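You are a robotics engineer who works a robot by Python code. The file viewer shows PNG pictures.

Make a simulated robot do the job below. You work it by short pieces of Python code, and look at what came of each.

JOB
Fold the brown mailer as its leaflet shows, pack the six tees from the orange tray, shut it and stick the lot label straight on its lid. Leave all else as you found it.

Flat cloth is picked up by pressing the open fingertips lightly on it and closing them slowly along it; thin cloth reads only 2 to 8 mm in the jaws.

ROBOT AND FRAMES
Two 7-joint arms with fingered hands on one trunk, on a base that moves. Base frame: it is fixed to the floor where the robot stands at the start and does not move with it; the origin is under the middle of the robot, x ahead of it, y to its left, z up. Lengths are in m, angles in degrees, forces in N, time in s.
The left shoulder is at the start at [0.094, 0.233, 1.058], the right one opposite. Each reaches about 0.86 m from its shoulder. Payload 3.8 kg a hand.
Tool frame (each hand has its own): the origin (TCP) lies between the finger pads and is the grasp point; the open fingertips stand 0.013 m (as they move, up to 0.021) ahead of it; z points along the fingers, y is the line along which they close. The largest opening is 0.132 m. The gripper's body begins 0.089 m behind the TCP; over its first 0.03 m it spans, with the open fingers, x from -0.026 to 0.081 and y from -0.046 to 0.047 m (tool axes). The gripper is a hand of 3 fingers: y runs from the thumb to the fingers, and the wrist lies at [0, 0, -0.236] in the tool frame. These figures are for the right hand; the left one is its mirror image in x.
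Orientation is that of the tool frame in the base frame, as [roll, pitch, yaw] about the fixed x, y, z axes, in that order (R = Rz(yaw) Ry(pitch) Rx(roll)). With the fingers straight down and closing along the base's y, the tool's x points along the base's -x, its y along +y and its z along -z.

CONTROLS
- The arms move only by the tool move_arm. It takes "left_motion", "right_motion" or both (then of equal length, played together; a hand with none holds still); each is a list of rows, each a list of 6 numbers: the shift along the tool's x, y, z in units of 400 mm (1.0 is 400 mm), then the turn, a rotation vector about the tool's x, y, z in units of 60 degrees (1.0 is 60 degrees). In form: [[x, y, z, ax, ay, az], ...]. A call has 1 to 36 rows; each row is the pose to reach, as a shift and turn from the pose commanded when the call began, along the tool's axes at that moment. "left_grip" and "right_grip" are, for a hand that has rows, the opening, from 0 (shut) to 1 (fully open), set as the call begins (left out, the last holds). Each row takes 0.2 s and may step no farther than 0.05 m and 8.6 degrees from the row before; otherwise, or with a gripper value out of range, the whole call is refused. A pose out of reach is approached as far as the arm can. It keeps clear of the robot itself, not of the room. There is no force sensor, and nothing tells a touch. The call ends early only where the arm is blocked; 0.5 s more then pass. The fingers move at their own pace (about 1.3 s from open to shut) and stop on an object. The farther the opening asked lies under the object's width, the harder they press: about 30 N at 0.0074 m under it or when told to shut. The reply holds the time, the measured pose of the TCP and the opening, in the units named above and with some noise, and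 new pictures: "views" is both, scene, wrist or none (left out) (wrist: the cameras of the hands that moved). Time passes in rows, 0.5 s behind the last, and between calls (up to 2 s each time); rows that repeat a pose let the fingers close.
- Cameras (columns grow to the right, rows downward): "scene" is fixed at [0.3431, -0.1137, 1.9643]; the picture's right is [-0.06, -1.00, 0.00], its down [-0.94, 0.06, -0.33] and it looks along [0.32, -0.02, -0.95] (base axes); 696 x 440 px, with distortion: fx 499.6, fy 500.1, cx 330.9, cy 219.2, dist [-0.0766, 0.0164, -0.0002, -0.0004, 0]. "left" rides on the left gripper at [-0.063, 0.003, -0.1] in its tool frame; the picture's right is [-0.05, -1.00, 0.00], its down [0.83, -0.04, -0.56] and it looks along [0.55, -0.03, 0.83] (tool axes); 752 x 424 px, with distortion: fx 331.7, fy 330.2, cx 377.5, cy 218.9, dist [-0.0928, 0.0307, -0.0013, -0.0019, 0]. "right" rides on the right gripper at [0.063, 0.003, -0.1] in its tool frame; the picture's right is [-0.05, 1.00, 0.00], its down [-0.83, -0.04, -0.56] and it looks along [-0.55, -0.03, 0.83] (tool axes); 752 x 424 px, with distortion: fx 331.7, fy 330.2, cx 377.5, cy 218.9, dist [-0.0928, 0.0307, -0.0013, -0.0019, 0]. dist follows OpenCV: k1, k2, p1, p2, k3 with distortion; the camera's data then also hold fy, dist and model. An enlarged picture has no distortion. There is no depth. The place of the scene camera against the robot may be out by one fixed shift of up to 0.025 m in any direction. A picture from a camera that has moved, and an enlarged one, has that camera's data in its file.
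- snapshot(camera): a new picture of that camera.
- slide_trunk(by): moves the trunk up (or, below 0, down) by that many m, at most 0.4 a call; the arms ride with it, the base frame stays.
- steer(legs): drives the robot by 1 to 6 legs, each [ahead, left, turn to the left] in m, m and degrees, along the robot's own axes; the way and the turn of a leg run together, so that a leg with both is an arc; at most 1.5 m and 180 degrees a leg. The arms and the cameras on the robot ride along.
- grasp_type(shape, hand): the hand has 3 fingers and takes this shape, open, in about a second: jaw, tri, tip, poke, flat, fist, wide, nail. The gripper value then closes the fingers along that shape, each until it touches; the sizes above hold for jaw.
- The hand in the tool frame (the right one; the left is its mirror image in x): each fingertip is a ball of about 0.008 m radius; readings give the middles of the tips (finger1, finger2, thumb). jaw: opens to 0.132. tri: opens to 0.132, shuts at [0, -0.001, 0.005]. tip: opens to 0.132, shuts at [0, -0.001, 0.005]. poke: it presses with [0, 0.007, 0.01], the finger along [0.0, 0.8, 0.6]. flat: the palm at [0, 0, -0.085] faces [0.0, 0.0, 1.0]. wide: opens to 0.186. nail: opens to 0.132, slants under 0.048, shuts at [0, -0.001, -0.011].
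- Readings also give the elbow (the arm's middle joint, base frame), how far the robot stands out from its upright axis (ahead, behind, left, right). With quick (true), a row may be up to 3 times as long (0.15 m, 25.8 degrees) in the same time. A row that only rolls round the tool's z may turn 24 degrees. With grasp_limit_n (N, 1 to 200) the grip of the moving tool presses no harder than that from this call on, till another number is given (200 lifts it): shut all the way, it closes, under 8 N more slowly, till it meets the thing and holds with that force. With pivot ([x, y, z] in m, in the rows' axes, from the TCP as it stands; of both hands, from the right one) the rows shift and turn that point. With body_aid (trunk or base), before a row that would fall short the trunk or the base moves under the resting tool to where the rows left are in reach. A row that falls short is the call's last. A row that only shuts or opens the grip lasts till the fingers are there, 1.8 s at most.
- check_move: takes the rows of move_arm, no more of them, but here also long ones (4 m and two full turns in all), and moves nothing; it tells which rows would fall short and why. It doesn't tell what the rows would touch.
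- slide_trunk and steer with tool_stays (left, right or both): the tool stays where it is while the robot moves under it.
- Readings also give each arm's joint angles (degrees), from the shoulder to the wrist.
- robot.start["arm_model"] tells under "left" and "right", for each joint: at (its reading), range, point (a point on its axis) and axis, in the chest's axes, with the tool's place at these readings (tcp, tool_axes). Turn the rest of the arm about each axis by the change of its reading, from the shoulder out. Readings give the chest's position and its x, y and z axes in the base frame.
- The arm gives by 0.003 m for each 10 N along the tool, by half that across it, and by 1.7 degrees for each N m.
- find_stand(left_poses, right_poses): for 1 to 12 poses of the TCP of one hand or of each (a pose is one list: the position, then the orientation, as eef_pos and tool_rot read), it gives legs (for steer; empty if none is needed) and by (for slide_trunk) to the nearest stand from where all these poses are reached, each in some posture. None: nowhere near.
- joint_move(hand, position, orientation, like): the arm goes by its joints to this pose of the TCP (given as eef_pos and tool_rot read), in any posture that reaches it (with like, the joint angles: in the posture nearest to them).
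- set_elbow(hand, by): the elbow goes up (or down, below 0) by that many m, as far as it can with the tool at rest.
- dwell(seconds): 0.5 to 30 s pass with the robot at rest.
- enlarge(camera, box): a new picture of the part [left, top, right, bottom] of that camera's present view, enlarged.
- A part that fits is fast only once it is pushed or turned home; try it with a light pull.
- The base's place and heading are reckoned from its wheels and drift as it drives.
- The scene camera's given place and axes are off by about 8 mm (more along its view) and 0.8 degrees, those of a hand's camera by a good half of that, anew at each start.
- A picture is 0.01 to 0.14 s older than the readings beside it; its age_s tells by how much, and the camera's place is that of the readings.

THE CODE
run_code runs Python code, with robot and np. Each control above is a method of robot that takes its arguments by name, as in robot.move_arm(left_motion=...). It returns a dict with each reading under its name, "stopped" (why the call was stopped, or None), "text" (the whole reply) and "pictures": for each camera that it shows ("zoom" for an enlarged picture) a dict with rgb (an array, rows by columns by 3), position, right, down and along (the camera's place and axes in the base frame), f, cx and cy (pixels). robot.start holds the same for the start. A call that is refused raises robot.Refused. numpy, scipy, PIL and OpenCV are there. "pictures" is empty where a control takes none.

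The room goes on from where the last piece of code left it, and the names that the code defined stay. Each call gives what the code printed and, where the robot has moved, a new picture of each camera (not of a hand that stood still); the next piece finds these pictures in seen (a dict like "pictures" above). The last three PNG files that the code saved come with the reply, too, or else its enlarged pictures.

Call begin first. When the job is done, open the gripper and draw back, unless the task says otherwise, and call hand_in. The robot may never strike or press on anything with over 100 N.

Request:
begin()

```text
The code runs in /workdir/runs/start0.
clock: 0.0
left_eef_pos: [0.3637, 0.073, 0.973]
left_tool_rot: [-180.0, 0.1, 180.0]
left_width: 0.1318
left_shape: jaw
left_fingertips: [[-0.0121, 0.0739, 0.0052], [0.0121, 0.0742, 0.0057], [-0.0005, -0.0757, 0.0046]]
left_joint angles: [124.2, 56.7, -58.1, 122.8, -66.8, 101.4, 8.3]
left_elbow: [0.3749, 0.3624, 1.1387]
right_eef_pos: [0.2861, -0.2363, 1.059]
right_tool_rot: [180.0, 0.0, 179.9]
right_width: 0.1318
right_shape: jaw
right_fingertips: [[0.0119, 0.0739, 0.0051], [-0.012, 0.0744, 0.0046], [-0.0007, -0.0743, 0.0042]]
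right_joint angles: [42.9, 133.9, 27.1, 126.5, -33.3, 91.6, 145.3]
right_elbow: [0.1018, -0.4689, 1.2623]
trunk travel left (down, up): [-0.35, 0.132]
robot x, y, heading: [-0.004, -0.0031, -0.0]
stands out: [0.452, 0.28, 0.43, 0.547]
chest position: [0.0454, -0.0008, 1.0482]
chest axes: [[0.874, 0.0, -0.4859], [0.0, 1.0, 0.0], [0.4859, 0.0, 0.874]]
at 0 s; pictures: scene, right, left
```

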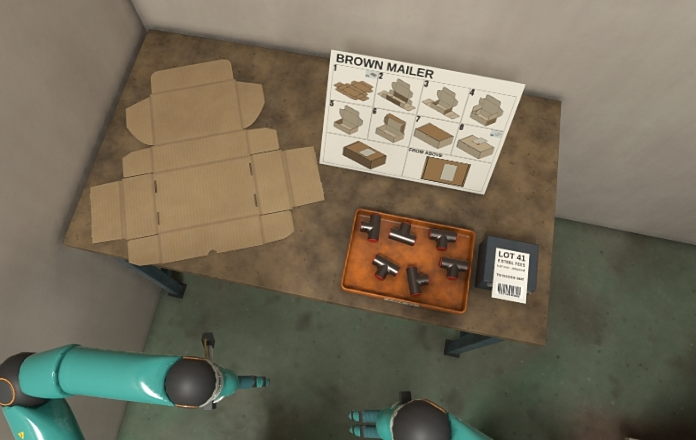

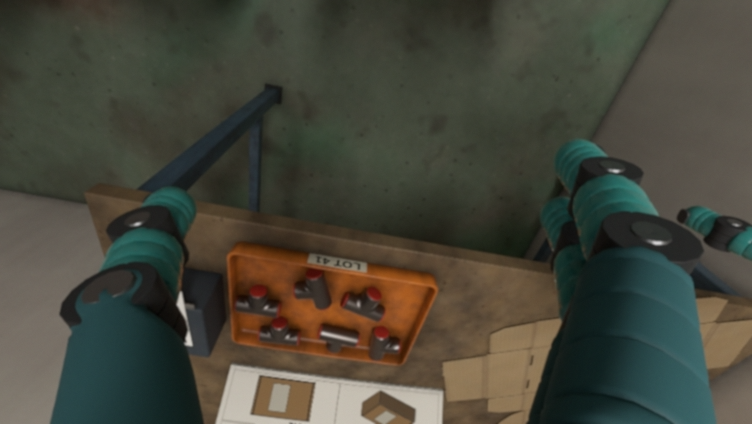

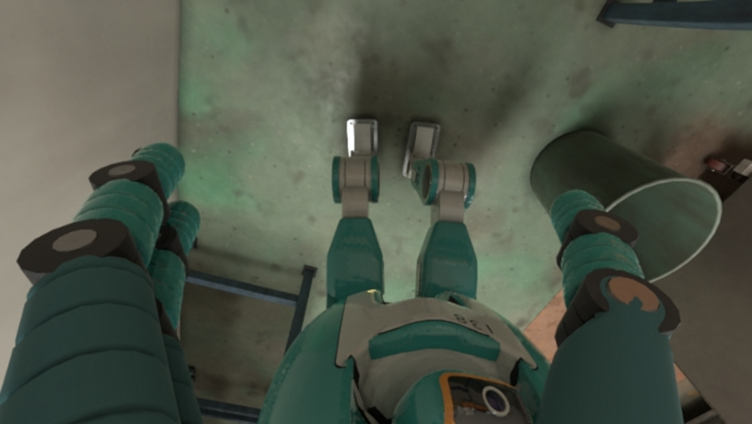

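```python
from PIL import Image
import cv2, json
def save(p,name):
    Image.fromarray(np.asarray(p['rgb']).astype('uint8')).save(name)
r=robot.enlarge(camera='scene',box=[315,40,530,200]); save(r['pictures']['zoom'],'a.png')
print(r['text'])
r=robot.enlarge(camera='scene',box=[70,45,340,275]); save(r['pictures']['zoom'],'b.png')
r=robot.enlarge(camera='scene',box=[330,190,560,330]); save(r['pictures']['zoom'],'c.png')
print({k:v for k,v in robot.start.items() if k not in('pictures','text')})
for k,p in robot.start['pictures'].items(): print(k,{a:b for a,b in p.items() if a!='rgb'})
```

```text
2.69 times; it has an f, cx and cy of its own
{'stopped': None, 'clock': 0.0, 'left_eef_pos': [0.3637, 0.073, 0.973], 'left_tool_rot': [-180.0, 0.1, 180.0], 'left_width': 0.1318, 'left_shape': 'jaw', 'left_fingertips': [[-0.0121, 0.0739, 0.0052], [0.0121, 0.0742, 0.0057], [-0.0005, -0.0757, 0.0046]], 'left_joint angles': [124.2, 56.7, -58.1, 122.8, -66.8, 101.4, 8.3], 'left_elbow': [0.3749, 0.3624, 1.1387], 'right_eef_pos': [0.2861, -0.2363, 1.059], 'right_tool_rot': [180.0, 0.0, 179.9], 'right_width': 0.1318, 'right_shape': 'jaw', 'right_fingertips': [[0.0119, 0.0739, 0.0051], [-0.012, 0.0744, 0.0046], [-0.0007, -0.0743, 0.0042]], 'right_joint angles': [42.9, 133.9, 27.1, 126.5, -33.3, 91.6, 145.3], 'right_elbow': [0.1018, -0.4689, 1.2623], 'trunk travel left (down, up)': [-0.35, 0.132], 'robot x, y, heading': [-0.004, -0.0031, -0.0], 'stands out': [0.452, 0.28, 0.43, 0.547], 'chest position': [0.0454, -0.0008, 1.0482], 'chest axes': [[0.874, 0.0, -0.4859], [0.0, 1.0, 0.0], [0.4859, 0.0, 0.874]], 'arm_model': {'left': {'at': [124.17, 56.69, -58.13, 122.82, -66.85, 101.43, 8.29], 'range': [[-66.0, 170.0], [-23.0, 147.0], [-147.0, 147.0], [2.0, 144.0], [-164.0, 164.0], [-115.0, 115.0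], [-172.0, 172.0]], 'point': [[0.02, 0.1739, 0.0], [0.0369, 0.2335, 0.0304], [0.0986, 0.2799, 0.0887], [0.2472, 0.3631, 0.2397], [0.2445, 0.2692, 0.2729], [0.2001, 0.0729, 0.2942], [0.2268, 0.0728, 0.2461]], 'axis': [[0.0, -0.9553, -0.2955], [-0.5616, -0.2445, 0.7905], [-0.6384, -0.4796, -0.602], [0.7548, -0.2372, -0.6115], [0.2195, 0.9699, -0.1053], [0.8651, -0.1436, 0.4806], [-0.4855, 0.0005, 0.8742]], 'slides': [False, False, False, False, False, False, False], 'tcp': [0.3149, 0.0728, 0.0876], 'tool_axes': [[-0.8742, -0.0006, -0.4855], [-0.0003, 1.0, -0.0008], [0.4855, -0.0005, -0.8742]]}, 'right': {'at': [42.85, 133.95, 27.1, 126.48, -33.34, 91.57, 145.28], 'range': [[-66.0, 170.0], [-23.0, 147.0], [-147.0, 147.0], [2.0, 144.0], [-164.0, 164.0], [-115.0, 115.0], [-172.0, 172.0]], 'point': [[0.02, -0.1739, 0.0], [0.0339, -0.2413, 0.0052], [0.0043, -0.3144, 0.0612], [-0.0537, -0.4712, 0.2157], [-0.0083, -0.4028, 0.2722], [0.0897, -0.2365, 0.3332], [0.1165, -0.2365, 0.2851]], 'axis': [[0.0, -0.9553, 0.2955], [-0.7331, -0.201, -0.6498], [-0.3062, -0.7555, 0.5792], [-0.8746, 0.4635, 0.1422], [0.4843, 0.8215, 0.3011], [-0.7182, 0.5698, -0.3995], [0.4863, 0.0002, -0.8738]], 'slides': [False, False, False, False, False, False, False], 'tcp': [0.2047, -0.2365, 0.1266], 'tool_axes': [[-0.8738, 0.0004, -0.4863], [0.0002, 1.0, 0.0004], [0.4863, 0.0002, -0.8738]]}}}
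scene {'position': array([ 0.3431, -0.1137,  1.9643]), 'right': array([-0.0611, -0.9981,  0.    ]), 'down': array([-0.9438,  0.0578, -0.3255]), 'along': array([ 0.3249, -0.0199, -0.9455]), 'f': 499.6, 'cx': 330.9, 'cy': 219.2, 'fy': 500.1, 'dist': array([-0.0766,  0.0164, -0.0002, -0.0004,  0.    ]), 'model': 'radial', 'age_s': 0.09}
right {'position': array([ 0.2242, -0.2325,  1.1598]), 'right': array([0.0535, 0.9985, 0.0021]), 'down': array([ 0.8305, -0.0456,  0.555 ]), 'along': array([ 0.5544, -0.028 , -0.8318]), 'f': 331.7, 'cx': 377.5, 'cy': 218.9, 'fy': 330.2, 'dist': array([-0.0928,  0.0307, -0.0013, -0.0019,  0.    ]), 'model': 'radial', 'age_s': 0.033}
left {'position': array([0.4272, 0.0766, 1.0734]), 'right': array([ 5.140e-02, -9.987e-01, -5.000e-04]), 'down': array([-0.8298, -0.043 ,  0.5564]), 'along': array([-0.5557, -0.0281, -0.8309]), 'f': 331.7, 'cx': 377.5, 'cy': 218.9, 'fy': 330.2, 'dist': array([-0.0928,  0.0307, -0.0013, -0.0019,  0.    ]), 'model': 'radial', 'age_s': 0.028}
at 0 s; pictures: a.png, b.png, c.png
```

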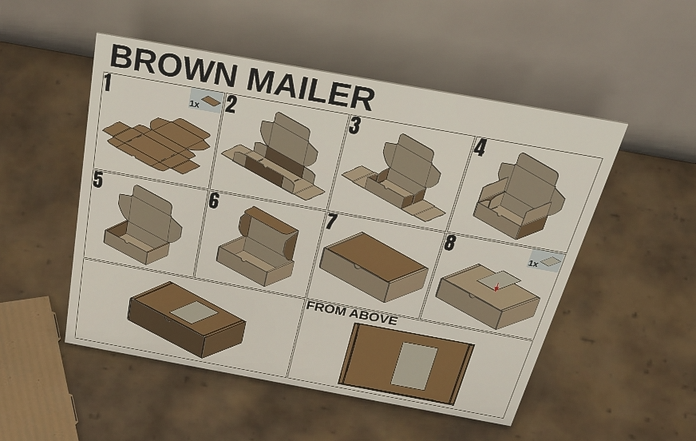

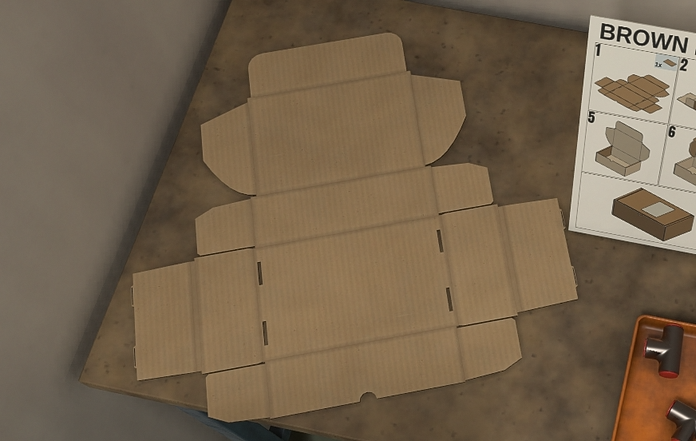

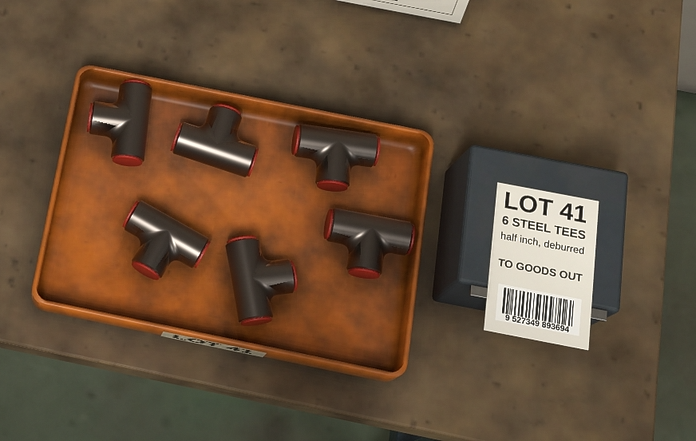

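```python
r=robot.enlarge(camera='scene',box=[328,58,428,122]); save(r['pictures']['zoom'],'a.png')
r=robot.enlarge(camera='scene',box=[410,72,520,135]); save(r['pictures']['zoom'],'b.png')
r=robot.enlarge(camera='scene',box=[320,92,425,155]); save(r['pictures']['zoom'],'c.png')
```

```text
at 0 s; pictures: a.png, b.png, c.png
```

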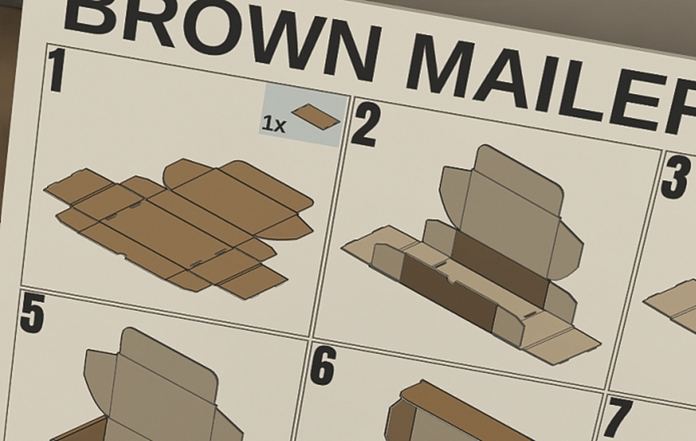

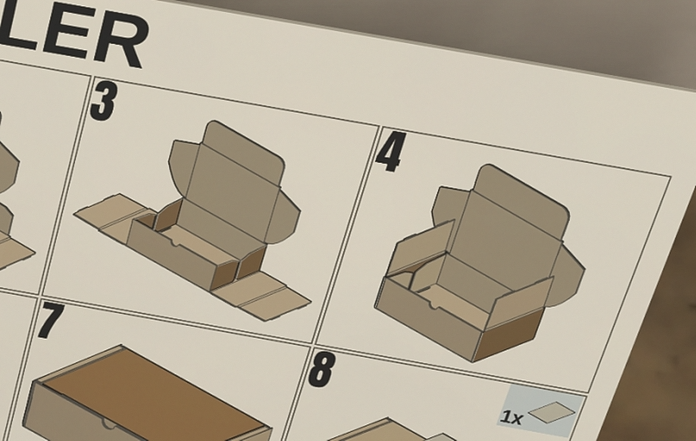

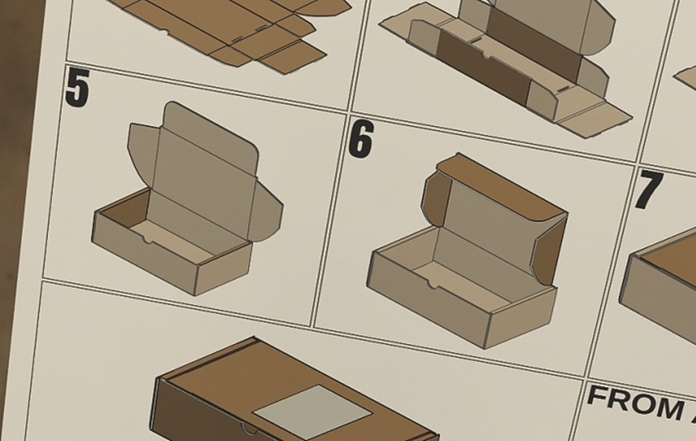

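```python
r=robot.enlarge(camera='scene',box=[400,110,510,198]); save(r['pictures']['zoom'],'a.png')
r=robot.enlarge(camera='scene',box=[230,120,340,245]); save(r['pictures']['zoom'],'b.png')
r=robot.enlarge(camera='scene',box=[460,225,560,315]); save(r['pictures']['zoom'],'c.png')
```

```text
at 0 s; pictures: a.png, b.png, c.png
```

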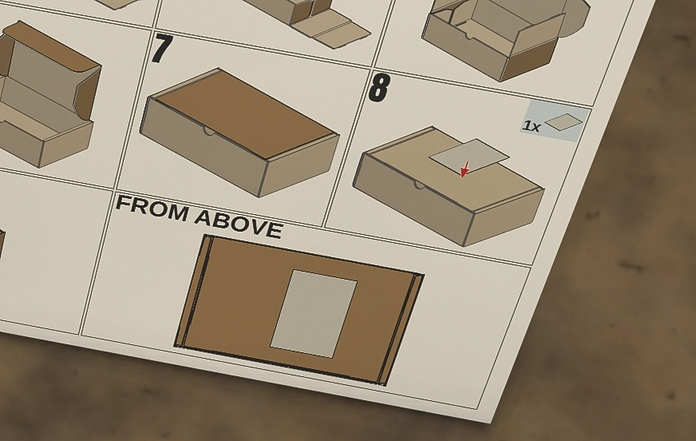

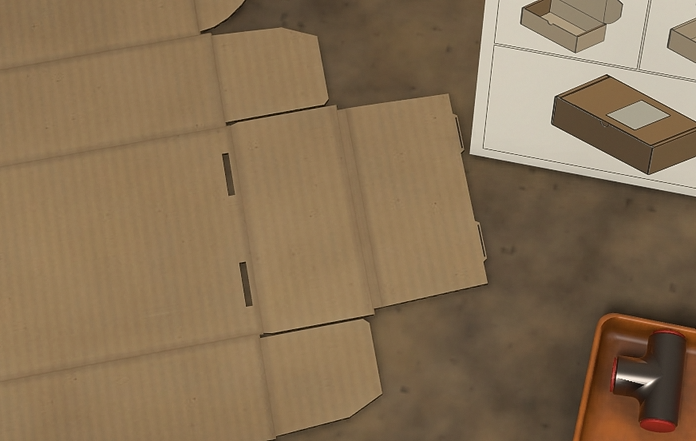

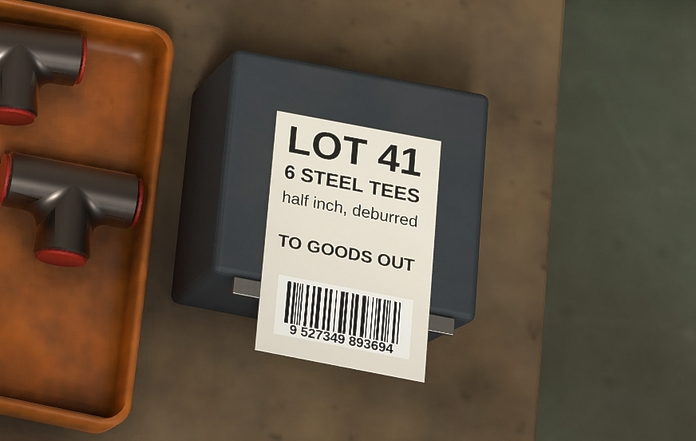

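```python
from scipy.spatial.transform import Rotation as Ro
np.set_printoptions(precision=4,suppress=True,linewidth=160)
def K(p): return np.array([[p['f'],0,p['cx']],[0,p.get('fy',p['f']),p['cy']],[0,0,1.]])
def Dd(p):
    d=p.get('dist',None)
    return np.zeros(5) if d is None else np.array(d,float)
def Rc(p):
    M=np.array([p['right'],p['down'],p['along']],float).T
    U,S,Vt=np.linalg.svd(M); return U@Vt
def ray(p,u,v):
    x=cv2.undistortPointsIter(np.array([[[u,v]]],float),K(p),Dd(p),None,None,(3,50,1e-9))[0,0]
    d=Rc(p)@np.array([x[0],x[1],1]); return np.array(p['position'],float),d/np.linalg.norm(d)
def onz(p,u,v,z):
    o,d=ray(p,u,v); return o+d*(z-o[2])/d[2]
def proj(p,X):
    X=np.atleast_2d(np.array(X,float)); Y=(X-np.array(p['position']))@Rc(p)
    return cv2.projectPoints(Y.reshape(-1,1,3),np.zeros(3),np.zeros(3),K(p),Dd(p))[0].reshape(-1,2)
def tri(*obs):
    A=np.zeros((3,3));b=np.zeros(3);L=[]
    for p,u,v in obs:
        o,d=ray(p,u,v);M=np.eye(3)-np.outer(d,d);A+=M;b+=M@o;L.append((o,M))
    X=np.linalg.solve(A,b); return X,[round(float(np.linalg.norm(M@(X-o))),4) for o,M in L]
S0=robot.start['pictures']['scene'];R0=robot.start['pictures']['right']
print(tri((S0,545,345),(R0,87,192)))
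print(tri((S0,484,194),(R0,233,365)))
print(tri((S0,319,163),(R0,443,390)))
print(tri((S0,323,199),(R0,443,363)))
print(tri((S0,401,301),(R0,337,263)))
```

```text
(array([ 0.4036, -0.6146,  0.8015]), [0.0037, 0.0037])
(array([ 0.783 , -0.532 ,  0.8051]), [0.0053, 0.0053])
(array([ 0.8984, -0.1241,  0.8009]), [0.0072, 0.0072])
(array([ 0.8   , -0.1297,  0.7992]), [0.0082, 0.0082])
(array([ 0.5293, -0.2966,  0.8087]), [0.0082, 0.0082])
at 0 s; pictures: none, as the robot has not moved
```

```python
def ortho(p,z,c,ang,w,h,res=0.001,grid=0.05,name=None):
    # top view; picture up = direction ang (deg), centre c
    a=np.radians(ang);ex=np.array([np.cos(a),np.sin(a),0]);ey=np.array([-np.sin(a),np.cos(a),0])
    W,H=int(w/res),int(h/res)
    uu,vv=np.meshgrid(np.arange(W),np.arange(H))
    P=np.array([c[0],c[1],z])+(-(vv-H/2)*res)[...,None]*ex+(-(uu-W/2)*res)[...,None]*ey
    q=proj(p,P.reshape(-1,3)).reshape(H,W,2).astype('float32')
    im=cv2.remap(np.asarray(p['rgb']).astype('uint8'),q[...,0],q[...,1],cv2.INTER_CUBIC)
    if grid:
        for k in range(-20,21):
            x=int(W/2-k*grid/res);y=int(H/2-k*grid/res)
            if 0<=x<W: cv2.line(im,(x,0),(x,8),(255,255,0),1);cv2.putText(im,'%d'%round(k*grid*1000),(x-10,20),0,0.35,(255,255,0),1)
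            if 0<=y<H: cv2.line(im,(0,y),(8,y),(255,255,0),1);cv2.putText(im,'%d'%round(k*grid*1000),(10,y+4),0,0.35,(255,255,0),1)
    if name: Image.fromarray(im).save(name)
    return im
Z1=robot.enlarge(camera='scene',box=[70,45,340,275])['pictures']['zoom']
pts=dict(bFL=(261,364),bFR=(457,326),bBR=(441,214),bBL=(255,248),lidBL=(255,196),lidBR=(427,166),lidFL=(249,98),lidFR=(410,72),fwL=(268,418),fwR=(466,380),sR1=(557,198),sR2=(578,298),sL1=(134,273),sL2=(138,380),tuckL=(250,56),tuckR=(400,33),tabC=(80,381))
for k,v in pts.items(): print(k,onz(Z1,*v,0.802))
for v in [(148,30),(562,100),(545,345),(64,243)]: print(onz(S0,*v,0.80))
ortho(S0,0.8,(0.85,0.0),0,1.4,0.9,res=0.0012,grid=0.1,name='a.png');
```

```text
bFL [0.7275 0.2923 0.802 ]
bFR [0.7645 0.0364 0.802 ]
bBR [0.9299 0.056  0.802 ]
bBL [0.8941 0.3093 0.802 ]
lidBL [0.9734 0.3137 0.802 ]
lidBR [1.0059 0.075  0.802 ]
lidFL [1.1325 0.3311 0.802 ]
lidFR [1.1624 0.0991 0.802 ]
fwL [0.6544 0.2795 0.802 ]
fwR [0.6895 0.0259 0.802 ]
sR1 [ 0.9447 -0.1049  0.802 ]
sR2 [ 0.7944 -0.1255  0.802 ]
sL1 [0.867  0.4701 0.802 ]
sL2 [0.7155 0.4503 0.802 ]
tuckL [1.2043 0.3337 0.802 ]
tuckR [1.2311 0.114  0.802 ]
tabC [0.7187 0.5252 0.802 ]
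[1.3544 0.3559 0.8   ]
[ 1.0495 -0.793   0.8   ]
[ 0.4066 -0.6129  0.8   ]
[0.7213 0.5252 0.8   ]
at 0 s; pictures: a.png
```

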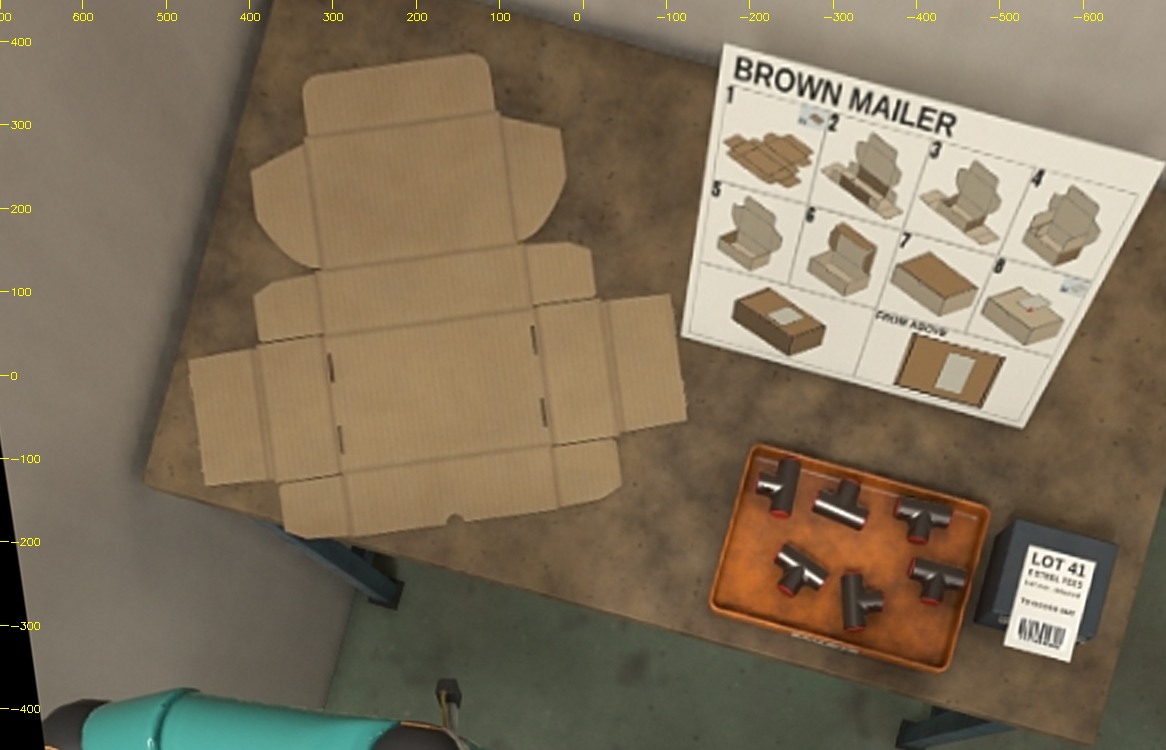

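```python
for v in [(166,300),(140,368),(115,439)]: print('floor/left wall',onz(S0,*v,0))
for v in [(560,219),(695,243)]: print('floor/back wall',onz(S0,*v,0))
for v in [(548,235),(668,2)]: print('R floor/left wall',onz(R0,*v,0))
L0=robot.start['pictures']['left']
for v in [(180,2),(180,140)]: print('L floor/left wall',onz(L0,*v,0))
for v in [(183,295),(447,352)]: print('leg foot',onz(S0,*v,0))
import inspect
print([m for m in dir(robot) if not m.startswith('_')])
ST={'r':robot.start}
CMD={}
def Rm(rpy): return Ro.from_euler('xyz',rpy,degrees=True).as_matrix()
def rpy(R): return Ro.from_matrix(R).as_euler('xyz',degrees=True)
def meas(h): r=ST['r']; return np.array(r[h+'_eef_pos'],float),Rm(r[h+'_tool_rot'])
def sync(h=None):
    for k in ([h] if h else ['left','right']): CMD[k]=meas(k)
sync()
def upd(r):
    if 'left_eef_pos' in r: ST['r']=r
    return r
def show(hs=('left','right')):
    r=ST['r']
    for h in hs:
        p,R=meas(h);pc,Rc_=CMD[h]
        print(h,'pos',p,'rpy',np.array(r[h+'_tool_rot']),'w',r[h+'_width'],'err mm',np.round((p-pc)*1000,1),'deg %.1f'%np.degrees(Ro.from_matrix(R@Rc_.T).magnitude()),'elb',r[h+'_elbow'],'q',r[h+'_joint angles'])
    print('t',r['clock'],'base',r['robot x, y, heading'],'chest',r['chest position'],'stopped',r['stopped'])
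show()
```

```text
floor/left wall [0.7192 0.5202 0.    ]
floor/left wall [0.4613 0.6119 0.    ]
floor/left wall [0.2087 0.6949 0.    ]
floor/back wall [ 0.9596 -1.122   0.    ]
floor/back wall [ 0.8162 -1.6958 -0.    ]
R floor/left wall [1.1265 0.4858 0.    ]
R floor/left wall [0.2423 0.6685 0.    ]
L floor/left wall [0.4157 0.631  0.    ]
L floor/left wall [0.0024 0.7375 0.    ]
leg foot [0.7356 0.4524 0.    ]
leg foot [ 0.4523 -0.5676  0.    ]
['Refused', 'start']
left pos [0.3637 0.073  0.973 ] rpy [-180.     0.1  180. ] w 0.1318 err mm [0. 0. 0.] deg 0.0 elb [0.3749, 0.3624, 1.1387] q [124.2, 56.7, -58.1, 122.8, -66.8, 101.4, 8.3]
right pos [ 0.2861 -0.2363  1.059 ] rpy [180.    0.  179.9] w 0.1318 err mm [0. 0. 0.] deg 0.0 elb [0.1018, -0.4689, 1.2623] q [42.9, 133.9, 27.1, 126.5, -33.3, 91.6, 145.3]
t 0.0 base [-0.004, -0.0031, -0.0] chest [0.0454, -0.0008, 1.0482] stopped None
at 0 s; pictures: none, as the robot has not moved
```

```python
from scipy.spatial.transform import Slerp
def nrm(v): v=np.array(v,float); return v/np.linalg.norm(v)
def RZY(z,y):
    z=nrm(z);y=np.array(y,float);y=nrm(y-z*(y@z));return np.array([np.cross(y,z),y,z]).T
def interp(a,b,t):
    rv=Ro.from_matrix(a[1].T@b[1]).as_rotvec()
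    return a[0]+(b[0]-a[0])*t, a[1]@Ro.from_rotvec(rv*t).as_matrix()
def nsteps(a,b,step,ang):
    return max(1,int(np.ceil(max(np.linalg.norm(b[0]-a[0])/step,np.degrees(Ro.from_matrix(a[1].T@b[1]).magnitude())/ang)-1e-6)))
def row(c,t):
    return [float(x) for x in np.r_[c[1].T@(t[0]-c[0])/0.4,np.degrees(Ro.from_matrix(c[1].T@t[1]).as_rotvec())/60]]
GR={'left':1.0,'right':1.0}
def mv(left=None,right=None,step=0.03,ang=7,lg=None,rg=None,views=None,hold=0,quiet=False,**kw):
    W={h:w for h,w in (('left',left),('right',right)) if w is not None}
    for h in W:
        if isinstance(W[h],tuple): W[h]=[W[h]]
    n=max(len(w) for w in W.values()); seq={h:[] for h in W}; cur={h:CMD[h] for h in W}
    for i in range(n):
        tg={}
        for h in W:
            w=W[h][min(i,len(W[h])-1)]
            tg[h]=(cur[h][0] if w[0] is None else np.array(w[0],float),cur[h][1] if w[1] is None else w[1])
        k=max(nsteps(cur[h],tg[h],step,ang) for h in W)
        for h in W:
            seq[h]+=[interp(cur[h],tg[h],(j+1)/k) for j in range(k)];cur[h]=tg[h]
    for h in W: seq[h]+=[seq[h][-1]]*hold
    N=len(next(iter(seq.values())));i=0
    while i<N:
        j=min(N,i+36);a=dict(kw)
        for h in W: a[h+'_motion']=[row(CMD[h],t) for t in seq[h][i:j]]
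        if i==0:
            if lg is not None: a['left_grip']=float(lg);GR['left']=lg
            if rg is not None: a['right_grip']=float(rg);GR['right']=rg
        if j==N and views: a['views']=views
        r=upd(robot.move_arm(**a))
        if r['stopped']:
            print('STOPPED',r['stopped']); 
            for h in W: print(h,'aim',seq[h][j-1][0],'at',meas(h)[0]); sync(h)
            return r
        for h in W: CMD[h]=seq[h][j-1]
        i=j
    if not quiet: show(tuple(W))
    return r
def grip(h,g,n=3,**kw):
    return mv(**{h:(None,None),h[0]+'g':g},hold=n-1,quiet=True,**kw)
def shape(h,s):
    r=upd(robot.grasp_type(shape=s,hand=h));GR[h]=1.0;return r
def snap(c,name=None):
    p=robot.snapshot(camera=c)['pictures'][c]
    if name: save(p,name)
    return p
def zoom(c,box,name=None):
    p=robot.enlarge(camera=c,box=[int(b) for b in box])['pictures']['zoom']
    if name: save(p,name)
    return p
tg=(np.array([0.50,-0.27,1.10]),RZY([1,0,0],[0,1,0]))
print(robot.check_move(right_motion=[row(CMD['right'],tg)])['text'])
```

```text
right hand would fall short: row 1 (row 1: joint 4 at its end (1 is at the shoulder); short by 0.096 m and 40.0 degrees; the last pose is in reach with the trunk moved by 0.1 m; with body_aid the robot looks for a place from which the rows are in reach)
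right fingertips at the last pose, as now bent (base frame): [[0.506, -0.196, 1.089], [0.506, -0.196, 1.113], [0.505, -0.345, 1.101]]
at 0 s; pictures: scene
```

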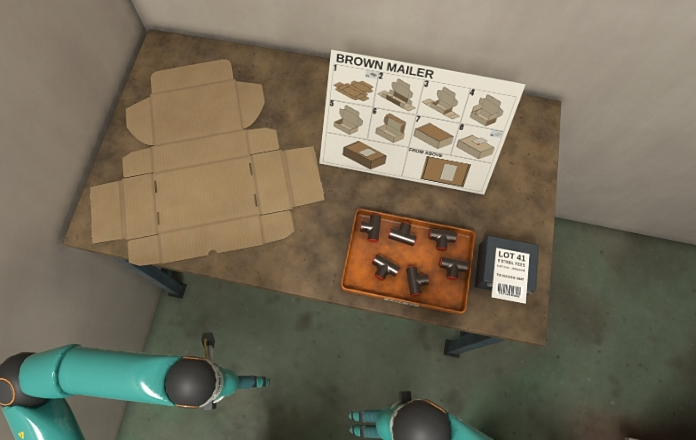

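```python
from scipy.optimize import least_squares
AM=robot.start['arm_model']
def rot(ax,deg):
    a=np.radians(deg);x,y,z=ax;Kx=np.array([[0,-z,y],[z,0,-x],[-y,x,0]]);return np.eye(3)+np.sin(a)*Kx+(1-np.cos(a))*Kx@Kx
def chest(r=None):
    r=r or ST['r'];return np.array(r['chest position'],float),np.array(r['chest axes'],float).T
MOD={h:dict(at=np.array(AM[h]['at']),rg=np.array(AM[h]['range']),pt=np.array(AM[h]['point']),ax=np.array([nrm(a) for a in AM[h]['axis']]),tcp=np.array(AM[h]['tcp']),R=np.array(AM[h]['tool_axes']).T) for h in AM}
def fk(h,q,ch=None):
    m=MOD[h];c,C=ch or chest();R=C.copy();t=c.copy();P=[];A=[]
    for i in range(7):
        P.append(R@m['pt'][i]+t);A.append(R@m['ax'][i])
        Q=rot(m['ax'][i],q[i]-m['at'][i]);t=t+R@(m['pt'][i]-Q@m['pt'][i]);R=R@Q
    return R@m['tcp']+t,R@m['R'],np.array(P),np.array(A)
def ik(h,p,R,q0,ch=None,it=60):
    m=MOD[h];q=np.array(q0,float)
    for k in range(it):
        pp,RR,P,A=fk(h,q,ch);e=np.r_[p-pp,0.25*Ro.from_matrix(R@RR.T).as_rotvec()]
        if np.linalg.norm(e)<3e-4: return q,True
        J=np.r_[np.cross(A,pp-P).T,0.25*A.T]
        dq=J.T@np.linalg.solve(J@J.T+1e-4*np.eye(6),e)
        lim=((q<=m['rg'][:,0]+2.01)&(dq<0))|((q>=m['rg'][:,1]-2.01)&(dq>0))
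        if lim.any():
            J[:,lim]=0;dq=J.T@np.linalg.solve(J@J.T+1e-4*np.eye(6),e)
        dq=np.degrees(dq);dq*=min(1,20/max(1e-9,abs(dq).max()));q=np.clip(q+dq,m['rg'][:,0]+2,m['rg'][:,1]-2)
    return q,False
WN=np.array([0.264,0.9646,0]);WC=np.array([0.7213,0.5252,0])
def walld(p): return float(WN@(WC-np.array(p)))
def iks(h,p,R,ch=None,n=40,seed=0):
    g=np.random.default_rng(seed);m=MOD[h];out=[]
    for i in range(n):
        q,ok=ik(h,np.array(p,float),R,g.uniform(m['rg'][:,0],m['rg'][:,1]),ch)
        if ok:
            mg=min((q-m['rg'][:,0]).min(),(m['rg'][:,1]-q).min());out.append((q,fk(h,q,ch)[2][3],mg))
    return out
for h in AM:
    p,R,P,A=fk(h,ST['r'][h+'_joint angles']);print(p,rpy(R));print(P)
tg=(np.array([0.62,-0.27,1.10]),RZY([1,0,0],[0,1,0]))
print(robot.check_move(right_motion=[row(CMD['right'],tg)])['text'])
```

```text
[0.3631 0.0718 0.9721] [-179.909    -0.0377 -179.9507]
[[0.0629 0.1731 1.0385]
 [0.0924 0.2327 1.0569]
 [0.1747 0.2791 1.0779]
 [0.3779 0.3623 1.1378]
 [0.3916 0.2684 1.1682]
 [0.3632 0.0722 1.2085]
 [0.3632 0.072  1.1534]]
[ 0.2855 -0.2373  1.0594] [179.9478   0.0041 179.9936]
[[ 0.0629 -0.1747  1.0385]
 [ 0.0776 -0.2421  1.0363]
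 [ 0.0789 -0.3153  1.0995]
 [ 0.1032 -0.4722  1.2626]
 [ 0.1703 -0.4038  1.29  ]
 [ 0.2855 -0.2374  1.2959]
 [ 0.2855 -0.2374  1.2408]]
right hand would fall short: row 1 (row 1: joint 1, 7 at its end (1 is at the shoulder); short by 0.051 m and 14.0 degrees; another posture of the arm reaches the last pose; with body_aid the robot looks for a place from which the rows are in reach)
right fingertips at the last pose, as now bent (base frame): [[0.626, -0.196, 1.089], [0.626, -0.196, 1.113], [0.625, -0.345, 1.101]]
at 0 s; pictures: scene
```

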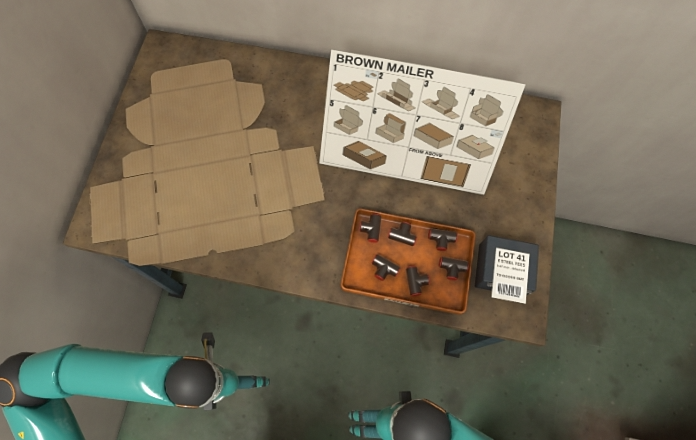

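```python
r=upd(robot.slide_trunk(by=0.12));sync();show();print(r['chest axes'],r['stands out'],r['trunk travel left (down, up)'])
tg=(np.array([0.58,-0.25,1.12]),RZY([1,0,0],[0,-1,0]))
for q,e,mg in sorted(iks('right',*tg,n=20),key=lambda s:s[1][2]): print(np.round(q),e,round(mg))
```

```text
left pos [0.366  0.0727 1.0915] rpy [-180.    -0.3 -180. ] w 0.1318 err mm [0. 0. 0.] deg 0.0 elb [0.3307, 0.3542, 1.241] q [99.0, 48.1, -54.0, 112.9, -74.7, 105.9, -0.7]
right pos [ 0.2889 -0.237   1.179 ] rpy [-180.    -0.3  179.9] w 0.1318 err mm [0. 0. 0.] deg 0.0 elb [0.047, -0.406, 1.4487] q [12.9, 147.1, 23.1, 119.0, -29.8, 79.2, 128.1]
t 2.0 base [-0.0039, -0.0031, -0.0] chest [-0.0058, 0.0004, 1.174] stopped None
[[0.9837, 0.0, -0.1799], [0.0, 1.0, 0.0], [0.1799, 0.0, 0.9837]] [0.453, 0.28, 0.423, 0.483] [-0.47, 0.012]
[ 40.  60. -28. 129.  -9. -64. 160.] [ 0.185  -0.4899  1.0378] 12
[ 41.  61. -30. 129.  -9. -64. 163.] [ 0.1866 -0.4944  1.0483] 9
[ 45.  66. -35. 129. -10. -65. 168.] [ 0.1907 -0.5028  1.0731] 4
[  68.   78.  -66.  130.  -12.  -69. -170.] [ 0.2086 -0.5118  1.1723] 2
[  68.   78.  -66.  130.  -12.  -69. -170.] [ 0.2086 -0.5118  1.1724] 2
[  97.   80. -101.  131.  -13.  -72. -153.] [ 0.2255 -0.492   1.2506] 13
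[ -57.  145.   49.  123.   -9.  -71. -136.] [ 0.2168 -0.44    1.3132] 2
at 2 s; pictures: scene, right, left
```

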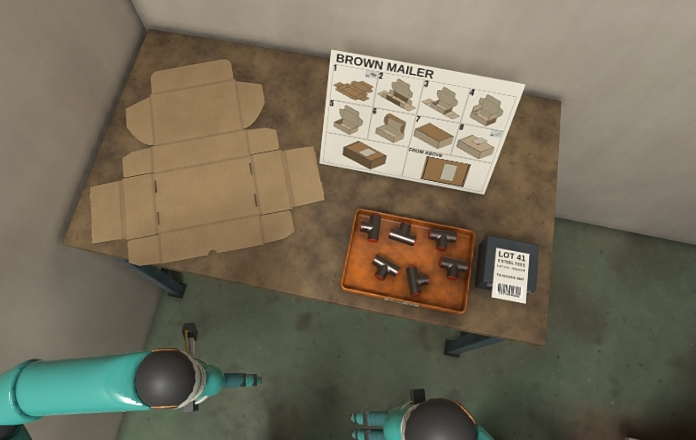

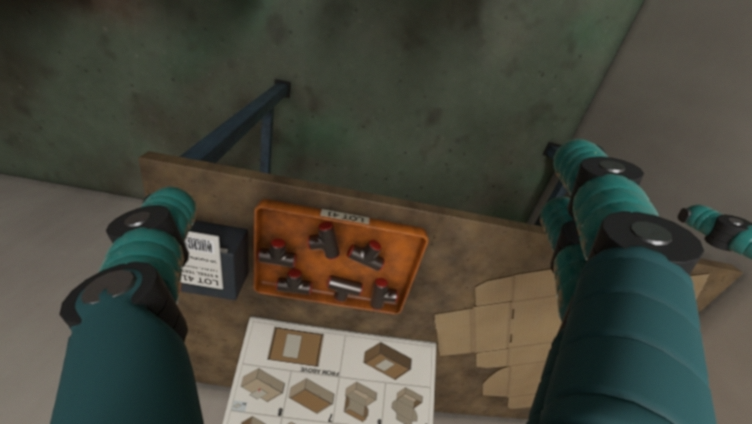

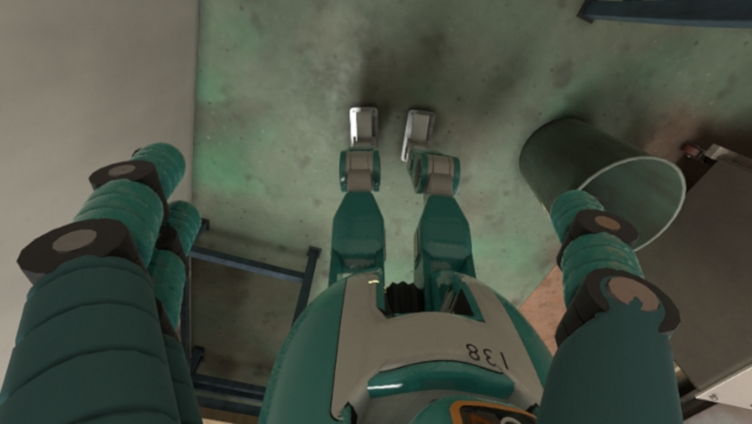

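```python
def jm(h,p,R,like=None):
    kw={} if like is None else dict(like=[float(x) for x in like])
    r=upd(robot.joint_move(hand=h,position=[float(x) for x in p],orientation=[float(x) for x in rpy(R)],**kw))
    if r['stopped']: print('STOPPED',r['stopped']);sync(h)
    else: CMD[h]=(np.array(p,float),R)
    show((h,));return r
tg=(np.array([0.60,-0.25,1.20]),RZY([1,0,0],[0,1,0]))
S=sorted(iks('right',*tg,n=30),key=lambda s:s[1][2])
for q,e,mg in S: print(np.round(q),e,round(mg))
q=max(S,key=lambda s:s[2])[0]
jm('right',*tg,like=q);
```

```text
[  52.  -10.   26.  126.    0.  -72. -110.] [ 0.2415 -0.1584  0.9427] 13
[ 44.  30.  -1. 126.   4. -70. -63.] [ 0.2341 -0.3687  0.958 ] 18
[ 44.  32.  -2. 126.   4. -70. -62.] [ 0.2336 -0.3763  0.9621] 18
[  60.  -21.   38.  127.   -1.  -72. -124.] [ 0.2413 -0.0969  0.974 ] 2
[ 46.  46. -11. 126.   5. -69. -45.] [ 0.2283 -0.4358  1.0086] 18
[142. -20. 143. 127.  -1. -70. 158.] [0.2352 0.0009 1.3005] 3
[-62. 137.  71. 119.   2. -60.  25.] [ 0.1902 -0.4706  1.3037] 4
[-58. 138.  66. 119.   2. -60.  28.] [ 0.19   -0.4659  1.3129] 8
[-38. 145.  42. 120.   2. -60.  43.] [ 0.1883 -0.4276  1.3651] 2
[ 143.   70. -145.  127.   -3.  -65.   48.] [ 0.2126 -0.422   1.3926] 2
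code10:12: UserWarning: Gimbal lock detected. Setting third angle to zero since it is not possible to uniquely determine all angles.
  jm('right',*tg,like=q);
right pos [ 0.6008 -0.2504  1.1997] rpy [ 8.9 89.9  8.8] w 0.1319 err mm [ 0.8 -0.4 -0.3] deg 0.1 elb [0.2136, -0.5054, 1.1839] q [70.4, 77.7, -51.0, 127.4, 4.0, -65.8, -3.1]
t 5.9 base [-0.004, -0.0031, -0.0] chest [-0.0048, 0.0004, 1.1716] stopped None
at 6 s; pictures: scene, right
```

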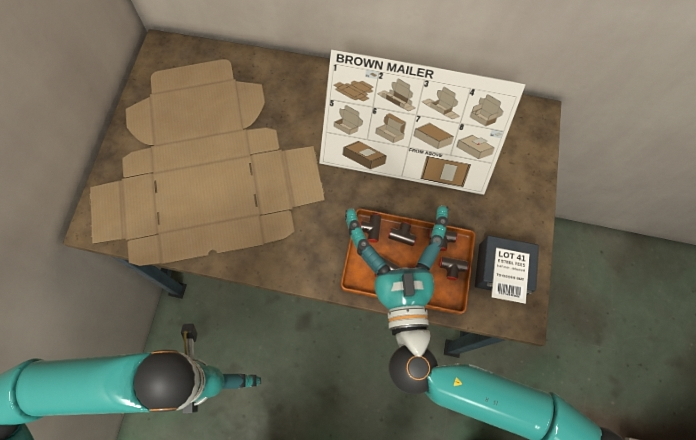

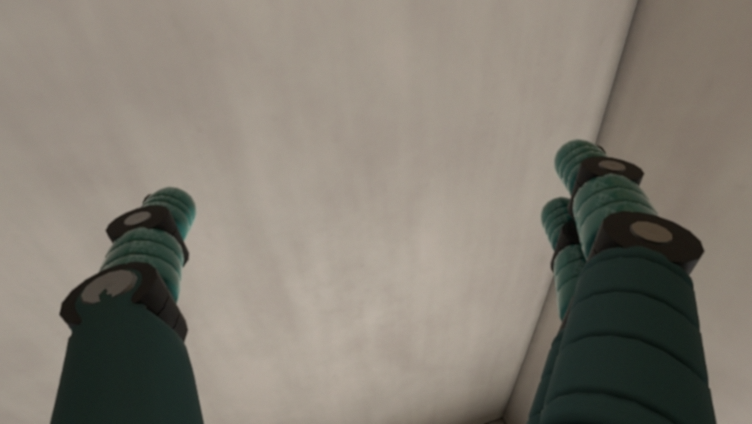

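```python
ims=[]
def prof(lbl):
    z=zoom('scene',[330,190,470,335])
    im=ortho(z,1.2,(0.60,-0.25),0,0.20,0.36,res=0.0006,grid=0.02)[230:560].copy()
    cv2.putText(im,lbl,(40,20),0,0.5,(255,255,255),1);ims.append(im)
    print(lbl,ST['r']['right_width'],ST['r']['right_fingertips'])
prof('jaw 1')
grip('right',0.3);prof('jaw .3')
grip('right',0.0);prof('jaw 0')
shape('right','nail');prof('nail 1')
grip('right',0.36);prof('nail .36')
grip('right',0.18);prof('nail .18')
grip('right',0.0);prof('nail 0')
shape('right','poke');prof('poke')
shape('right','flat');prof('flat')
shape('right','tip');grip('right',0.0);prof('tip 0')
shape('right','fist');prof('fist')
shape('right','wide');prof('wide')
Image.fromarray(np.vstack([np.hstack(ims[i:i+4]) for i in (0,4,8)])).save('a.png')
shape('right','jaw');
```

```text
jaw 1 0.1319 [[0.0119, 0.0739, 0.0051], [-0.012, 0.0744, 0.0046], [-0.0007, -0.0743, 0.0042]]
jaw .3 0.0389 [[0.0114, 0.0278, 0.0051], [-0.0119, 0.0273, 0.0053], [-0.0007, -0.0297, 0.0039]]
jaw 0 0.0 [[0.0115, 0.0011, 0.0022], [-0.0115, 0.0021, 0.003], [-0.0002, 0.0012, -0.0006]]
nail 1 0.1318 [[0.0121, 0.0686, 0.0085], [-0.0125, 0.068, 0.0081], [0.0004, -0.0707, 0.006]]
nail .36 0.0482 [[0.0127, 0.0324, -0.0115], [-0.0124, 0.0319, -0.011], [0.0005, -0.0324, -0.0116]]
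nail .18 0.0242 [[0.012, 0.0196, -0.0112], [-0.0118, 0.0194, -0.0108], [-0.0002, -0.0211, -0.0121]]
nail 0 0.0 [[0.0119, -0.0003, -0.014], [-0.0122, 0.0002, -0.0143], [0.0005, -0.0019, -0.0158]]
poke 0.0 [[0.0117, 0.0155, -0.0178], [-0.0122, 0.0148, -0.0176], [0.0001, 0.028, -0.0126]]
flat 0.0 [[0.0118, 0.0122, 0.0141], [-0.0117, 0.0124, 0.0138], [-0.0004, 0.0189, 0.0029]]
tip 0 0.0 [[0.0113, -0.0011, 0.0027], [-0.0123, -0.0011, 0.0018], [0.0002, -0.0015, 0.0007]]
fist 0.0 [[0.0115, -0.0345, -0.076], [-0.012, -0.0346, -0.0747], [-0.0003, 0.0077, -0.0037]]
wide 0.0655 [[0.0113, -0.0541, -0.0558], [-0.012, -0.0549, -0.0553], [0.0, -0.0589, 0.0093]]
at 33 s; pictures: scene, right, a.png
```

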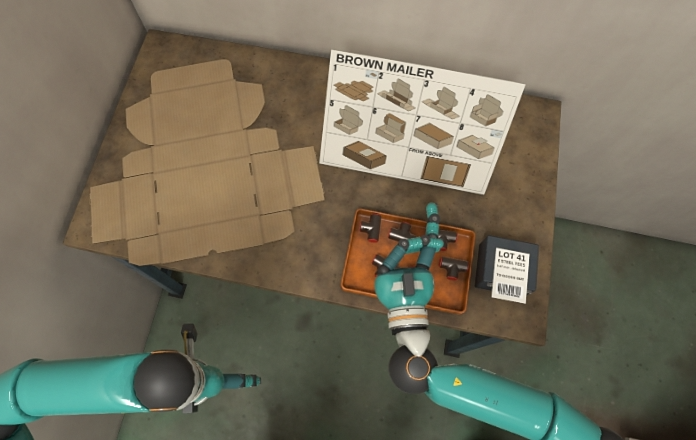

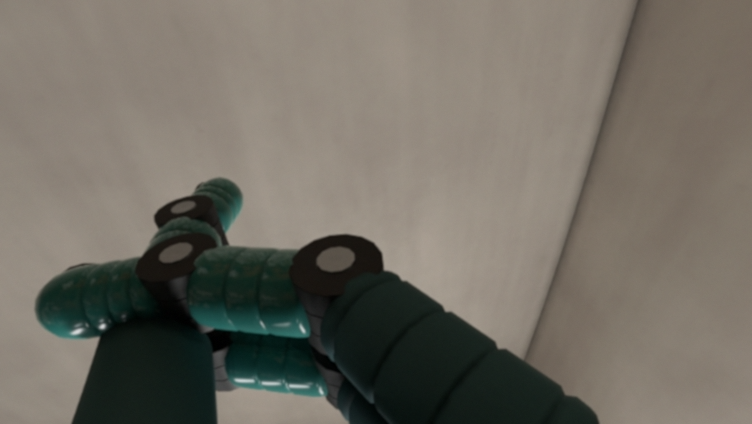

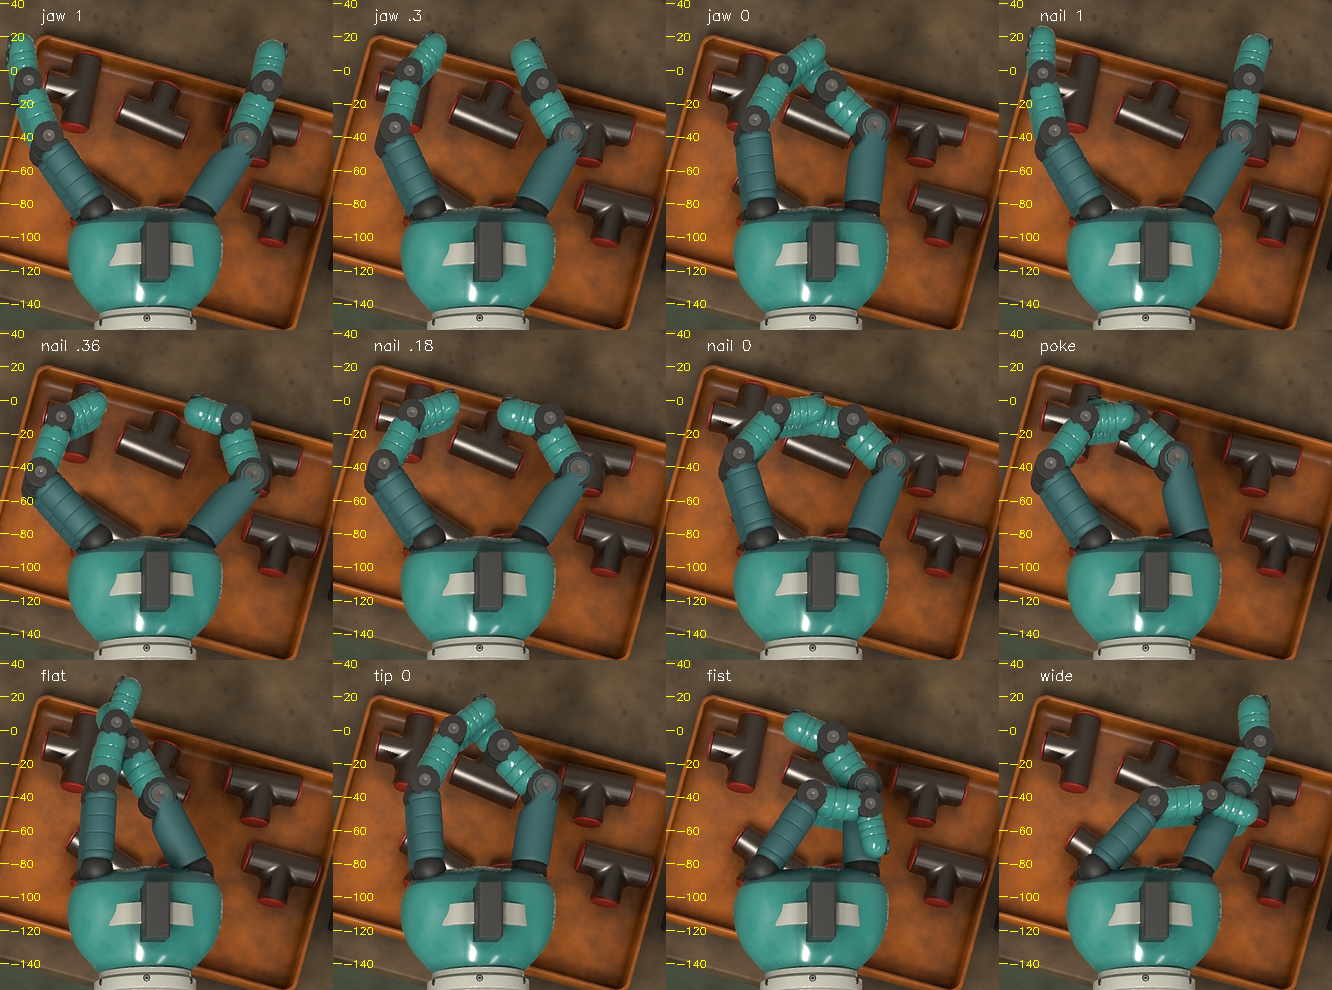

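```python
ims=[]
prof('now')
shape('right','fist');prof('fist')
shape('right','flat');prof('flat')
r=upd(robot.dwell(seconds=1));prof('flat+')
Image.fromarray(np.hstack(ims)).save('a.png')
```

```text
now 0.0582 [[0.0124, -0.0581, -0.0535], [-0.012, -0.0589, -0.0519], [-0.0003, -0.0599, 0.0105]]
fist 0.0001 [[0.0122, -0.0362, -0.075], [-0.0122, -0.035, -0.0762], [0.0004, 0.0098, -0.0056]]
flat 0.1262 [[0.0115, -0.0308, -0.007], [-0.0116, -0.0302, -0.0037], [0.0005, 0.0221, 0.001]]
flat+ 0.1262 [[0.0124, -0.0249, 0.0001], [-0.012, -0.0231, 0.001], [0.0004, 0.022, 0.0019]]
at 39 s; pictures: scene, right, a.png
```

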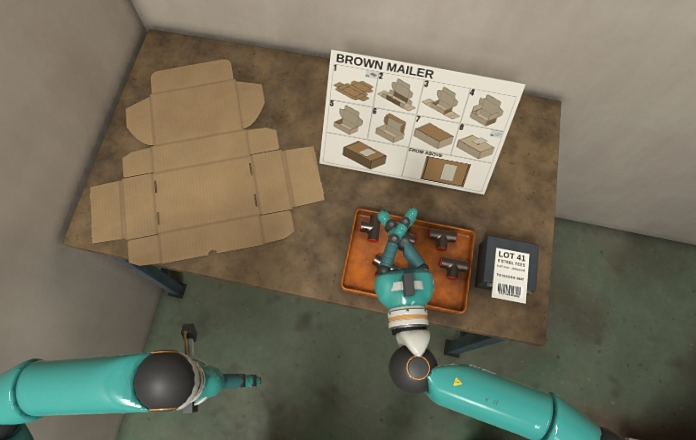

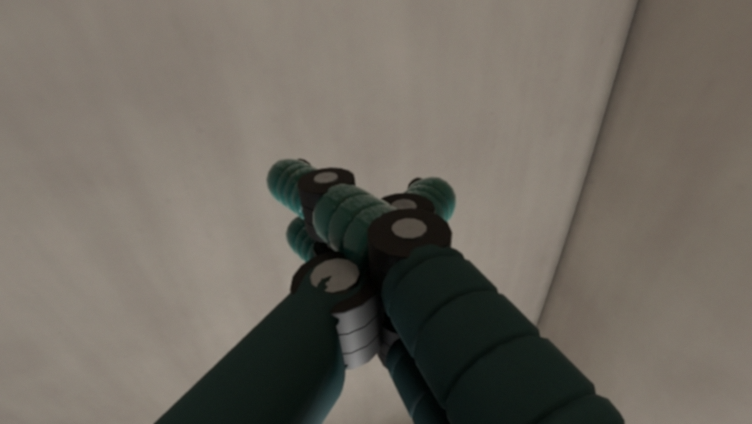

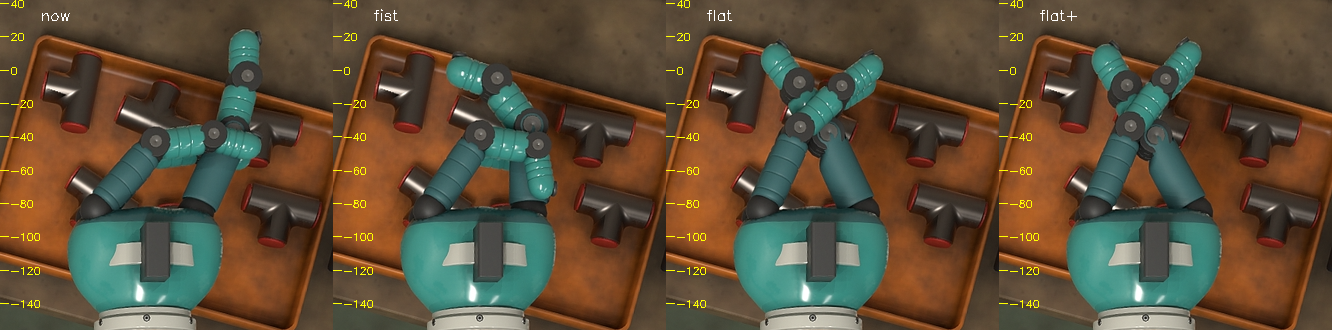

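```python
ims=[]
r=upd(robot.dwell(seconds=2));prof('flat++')
r=shape('right','jaw');prof('jaw');print(r['text'])
r=upd(robot.dwell(seconds=1));prof('jaw+')
Image.fromarray(np.hstack(ims)).save('a.png')
```

```text
flat++ 0.1262 [[0.012, -0.0254, -0.0007], [-0.012, -0.0238, -0.0003], [0.0009, 0.0232, 0.0009]]
jaw 0.0 [[0.0121, -0.0179, 0.0002], [-0.0112, -0.0185, 0.0013], [0.0, 0.025, -0.0023]]
clock: 41.7
left_eef_pos: [0.3643, 0.0731, 1.0931]
left_tool_rot: [179.9, 0.0, -180.0]
left_width: 0.1318
left_shape: jaw
left_fingertips: [[-0.0121, 0.0739, 0.0052], [0.0121, 0.0742, 0.0057], [-0.0005, -0.0757, 0.0046]]
left_joint angles: [99.5, 48.1, -53.0, 113.3, -74.6, 106.6, 0.0]
left_elbow: [0.3359, 0.3566, 1.2329]
right_eef_pos: [0.6008, -0.2505, 1.1997]
right_tool_rot: [34.1, 89.8, 34.0]
right_width: 0.0
right_shape: jaw
right_fingertips: [[0.0121, -0.0179, 0.0002], [-0.0112, -0.0185, 0.0013], [0.0, 0.025, -0.0023]]
right_joint angles: [70.4, 77.7, -51.0, 127.4, 4.1, -65.9, -3.0]
right_elbow: [0.2136, -0.5054, 1.1839]
trunk travel left (down, up): [-0.47, 0.012]
robot x, y, heading: [-0.004, -0.0031, -0.0]
stands out: [0.612, 0.28, 0.423, 0.572]
chest position: [-0.0047, 0.0003, 1.1716]
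chest axes: [[0.9819, 0.0, -0.1896], [0.0, 1.0, 0.0], [0.1896, 0.0, 0.9819]]
jaw+ 0.0 [[0.0121, -0.0175, -0.0002], [-0.0125, -0.0176, -0.0014], [0.0004, 0.0251, -0.0044]]
at 44 s; pictures: scene, right, a.png
```

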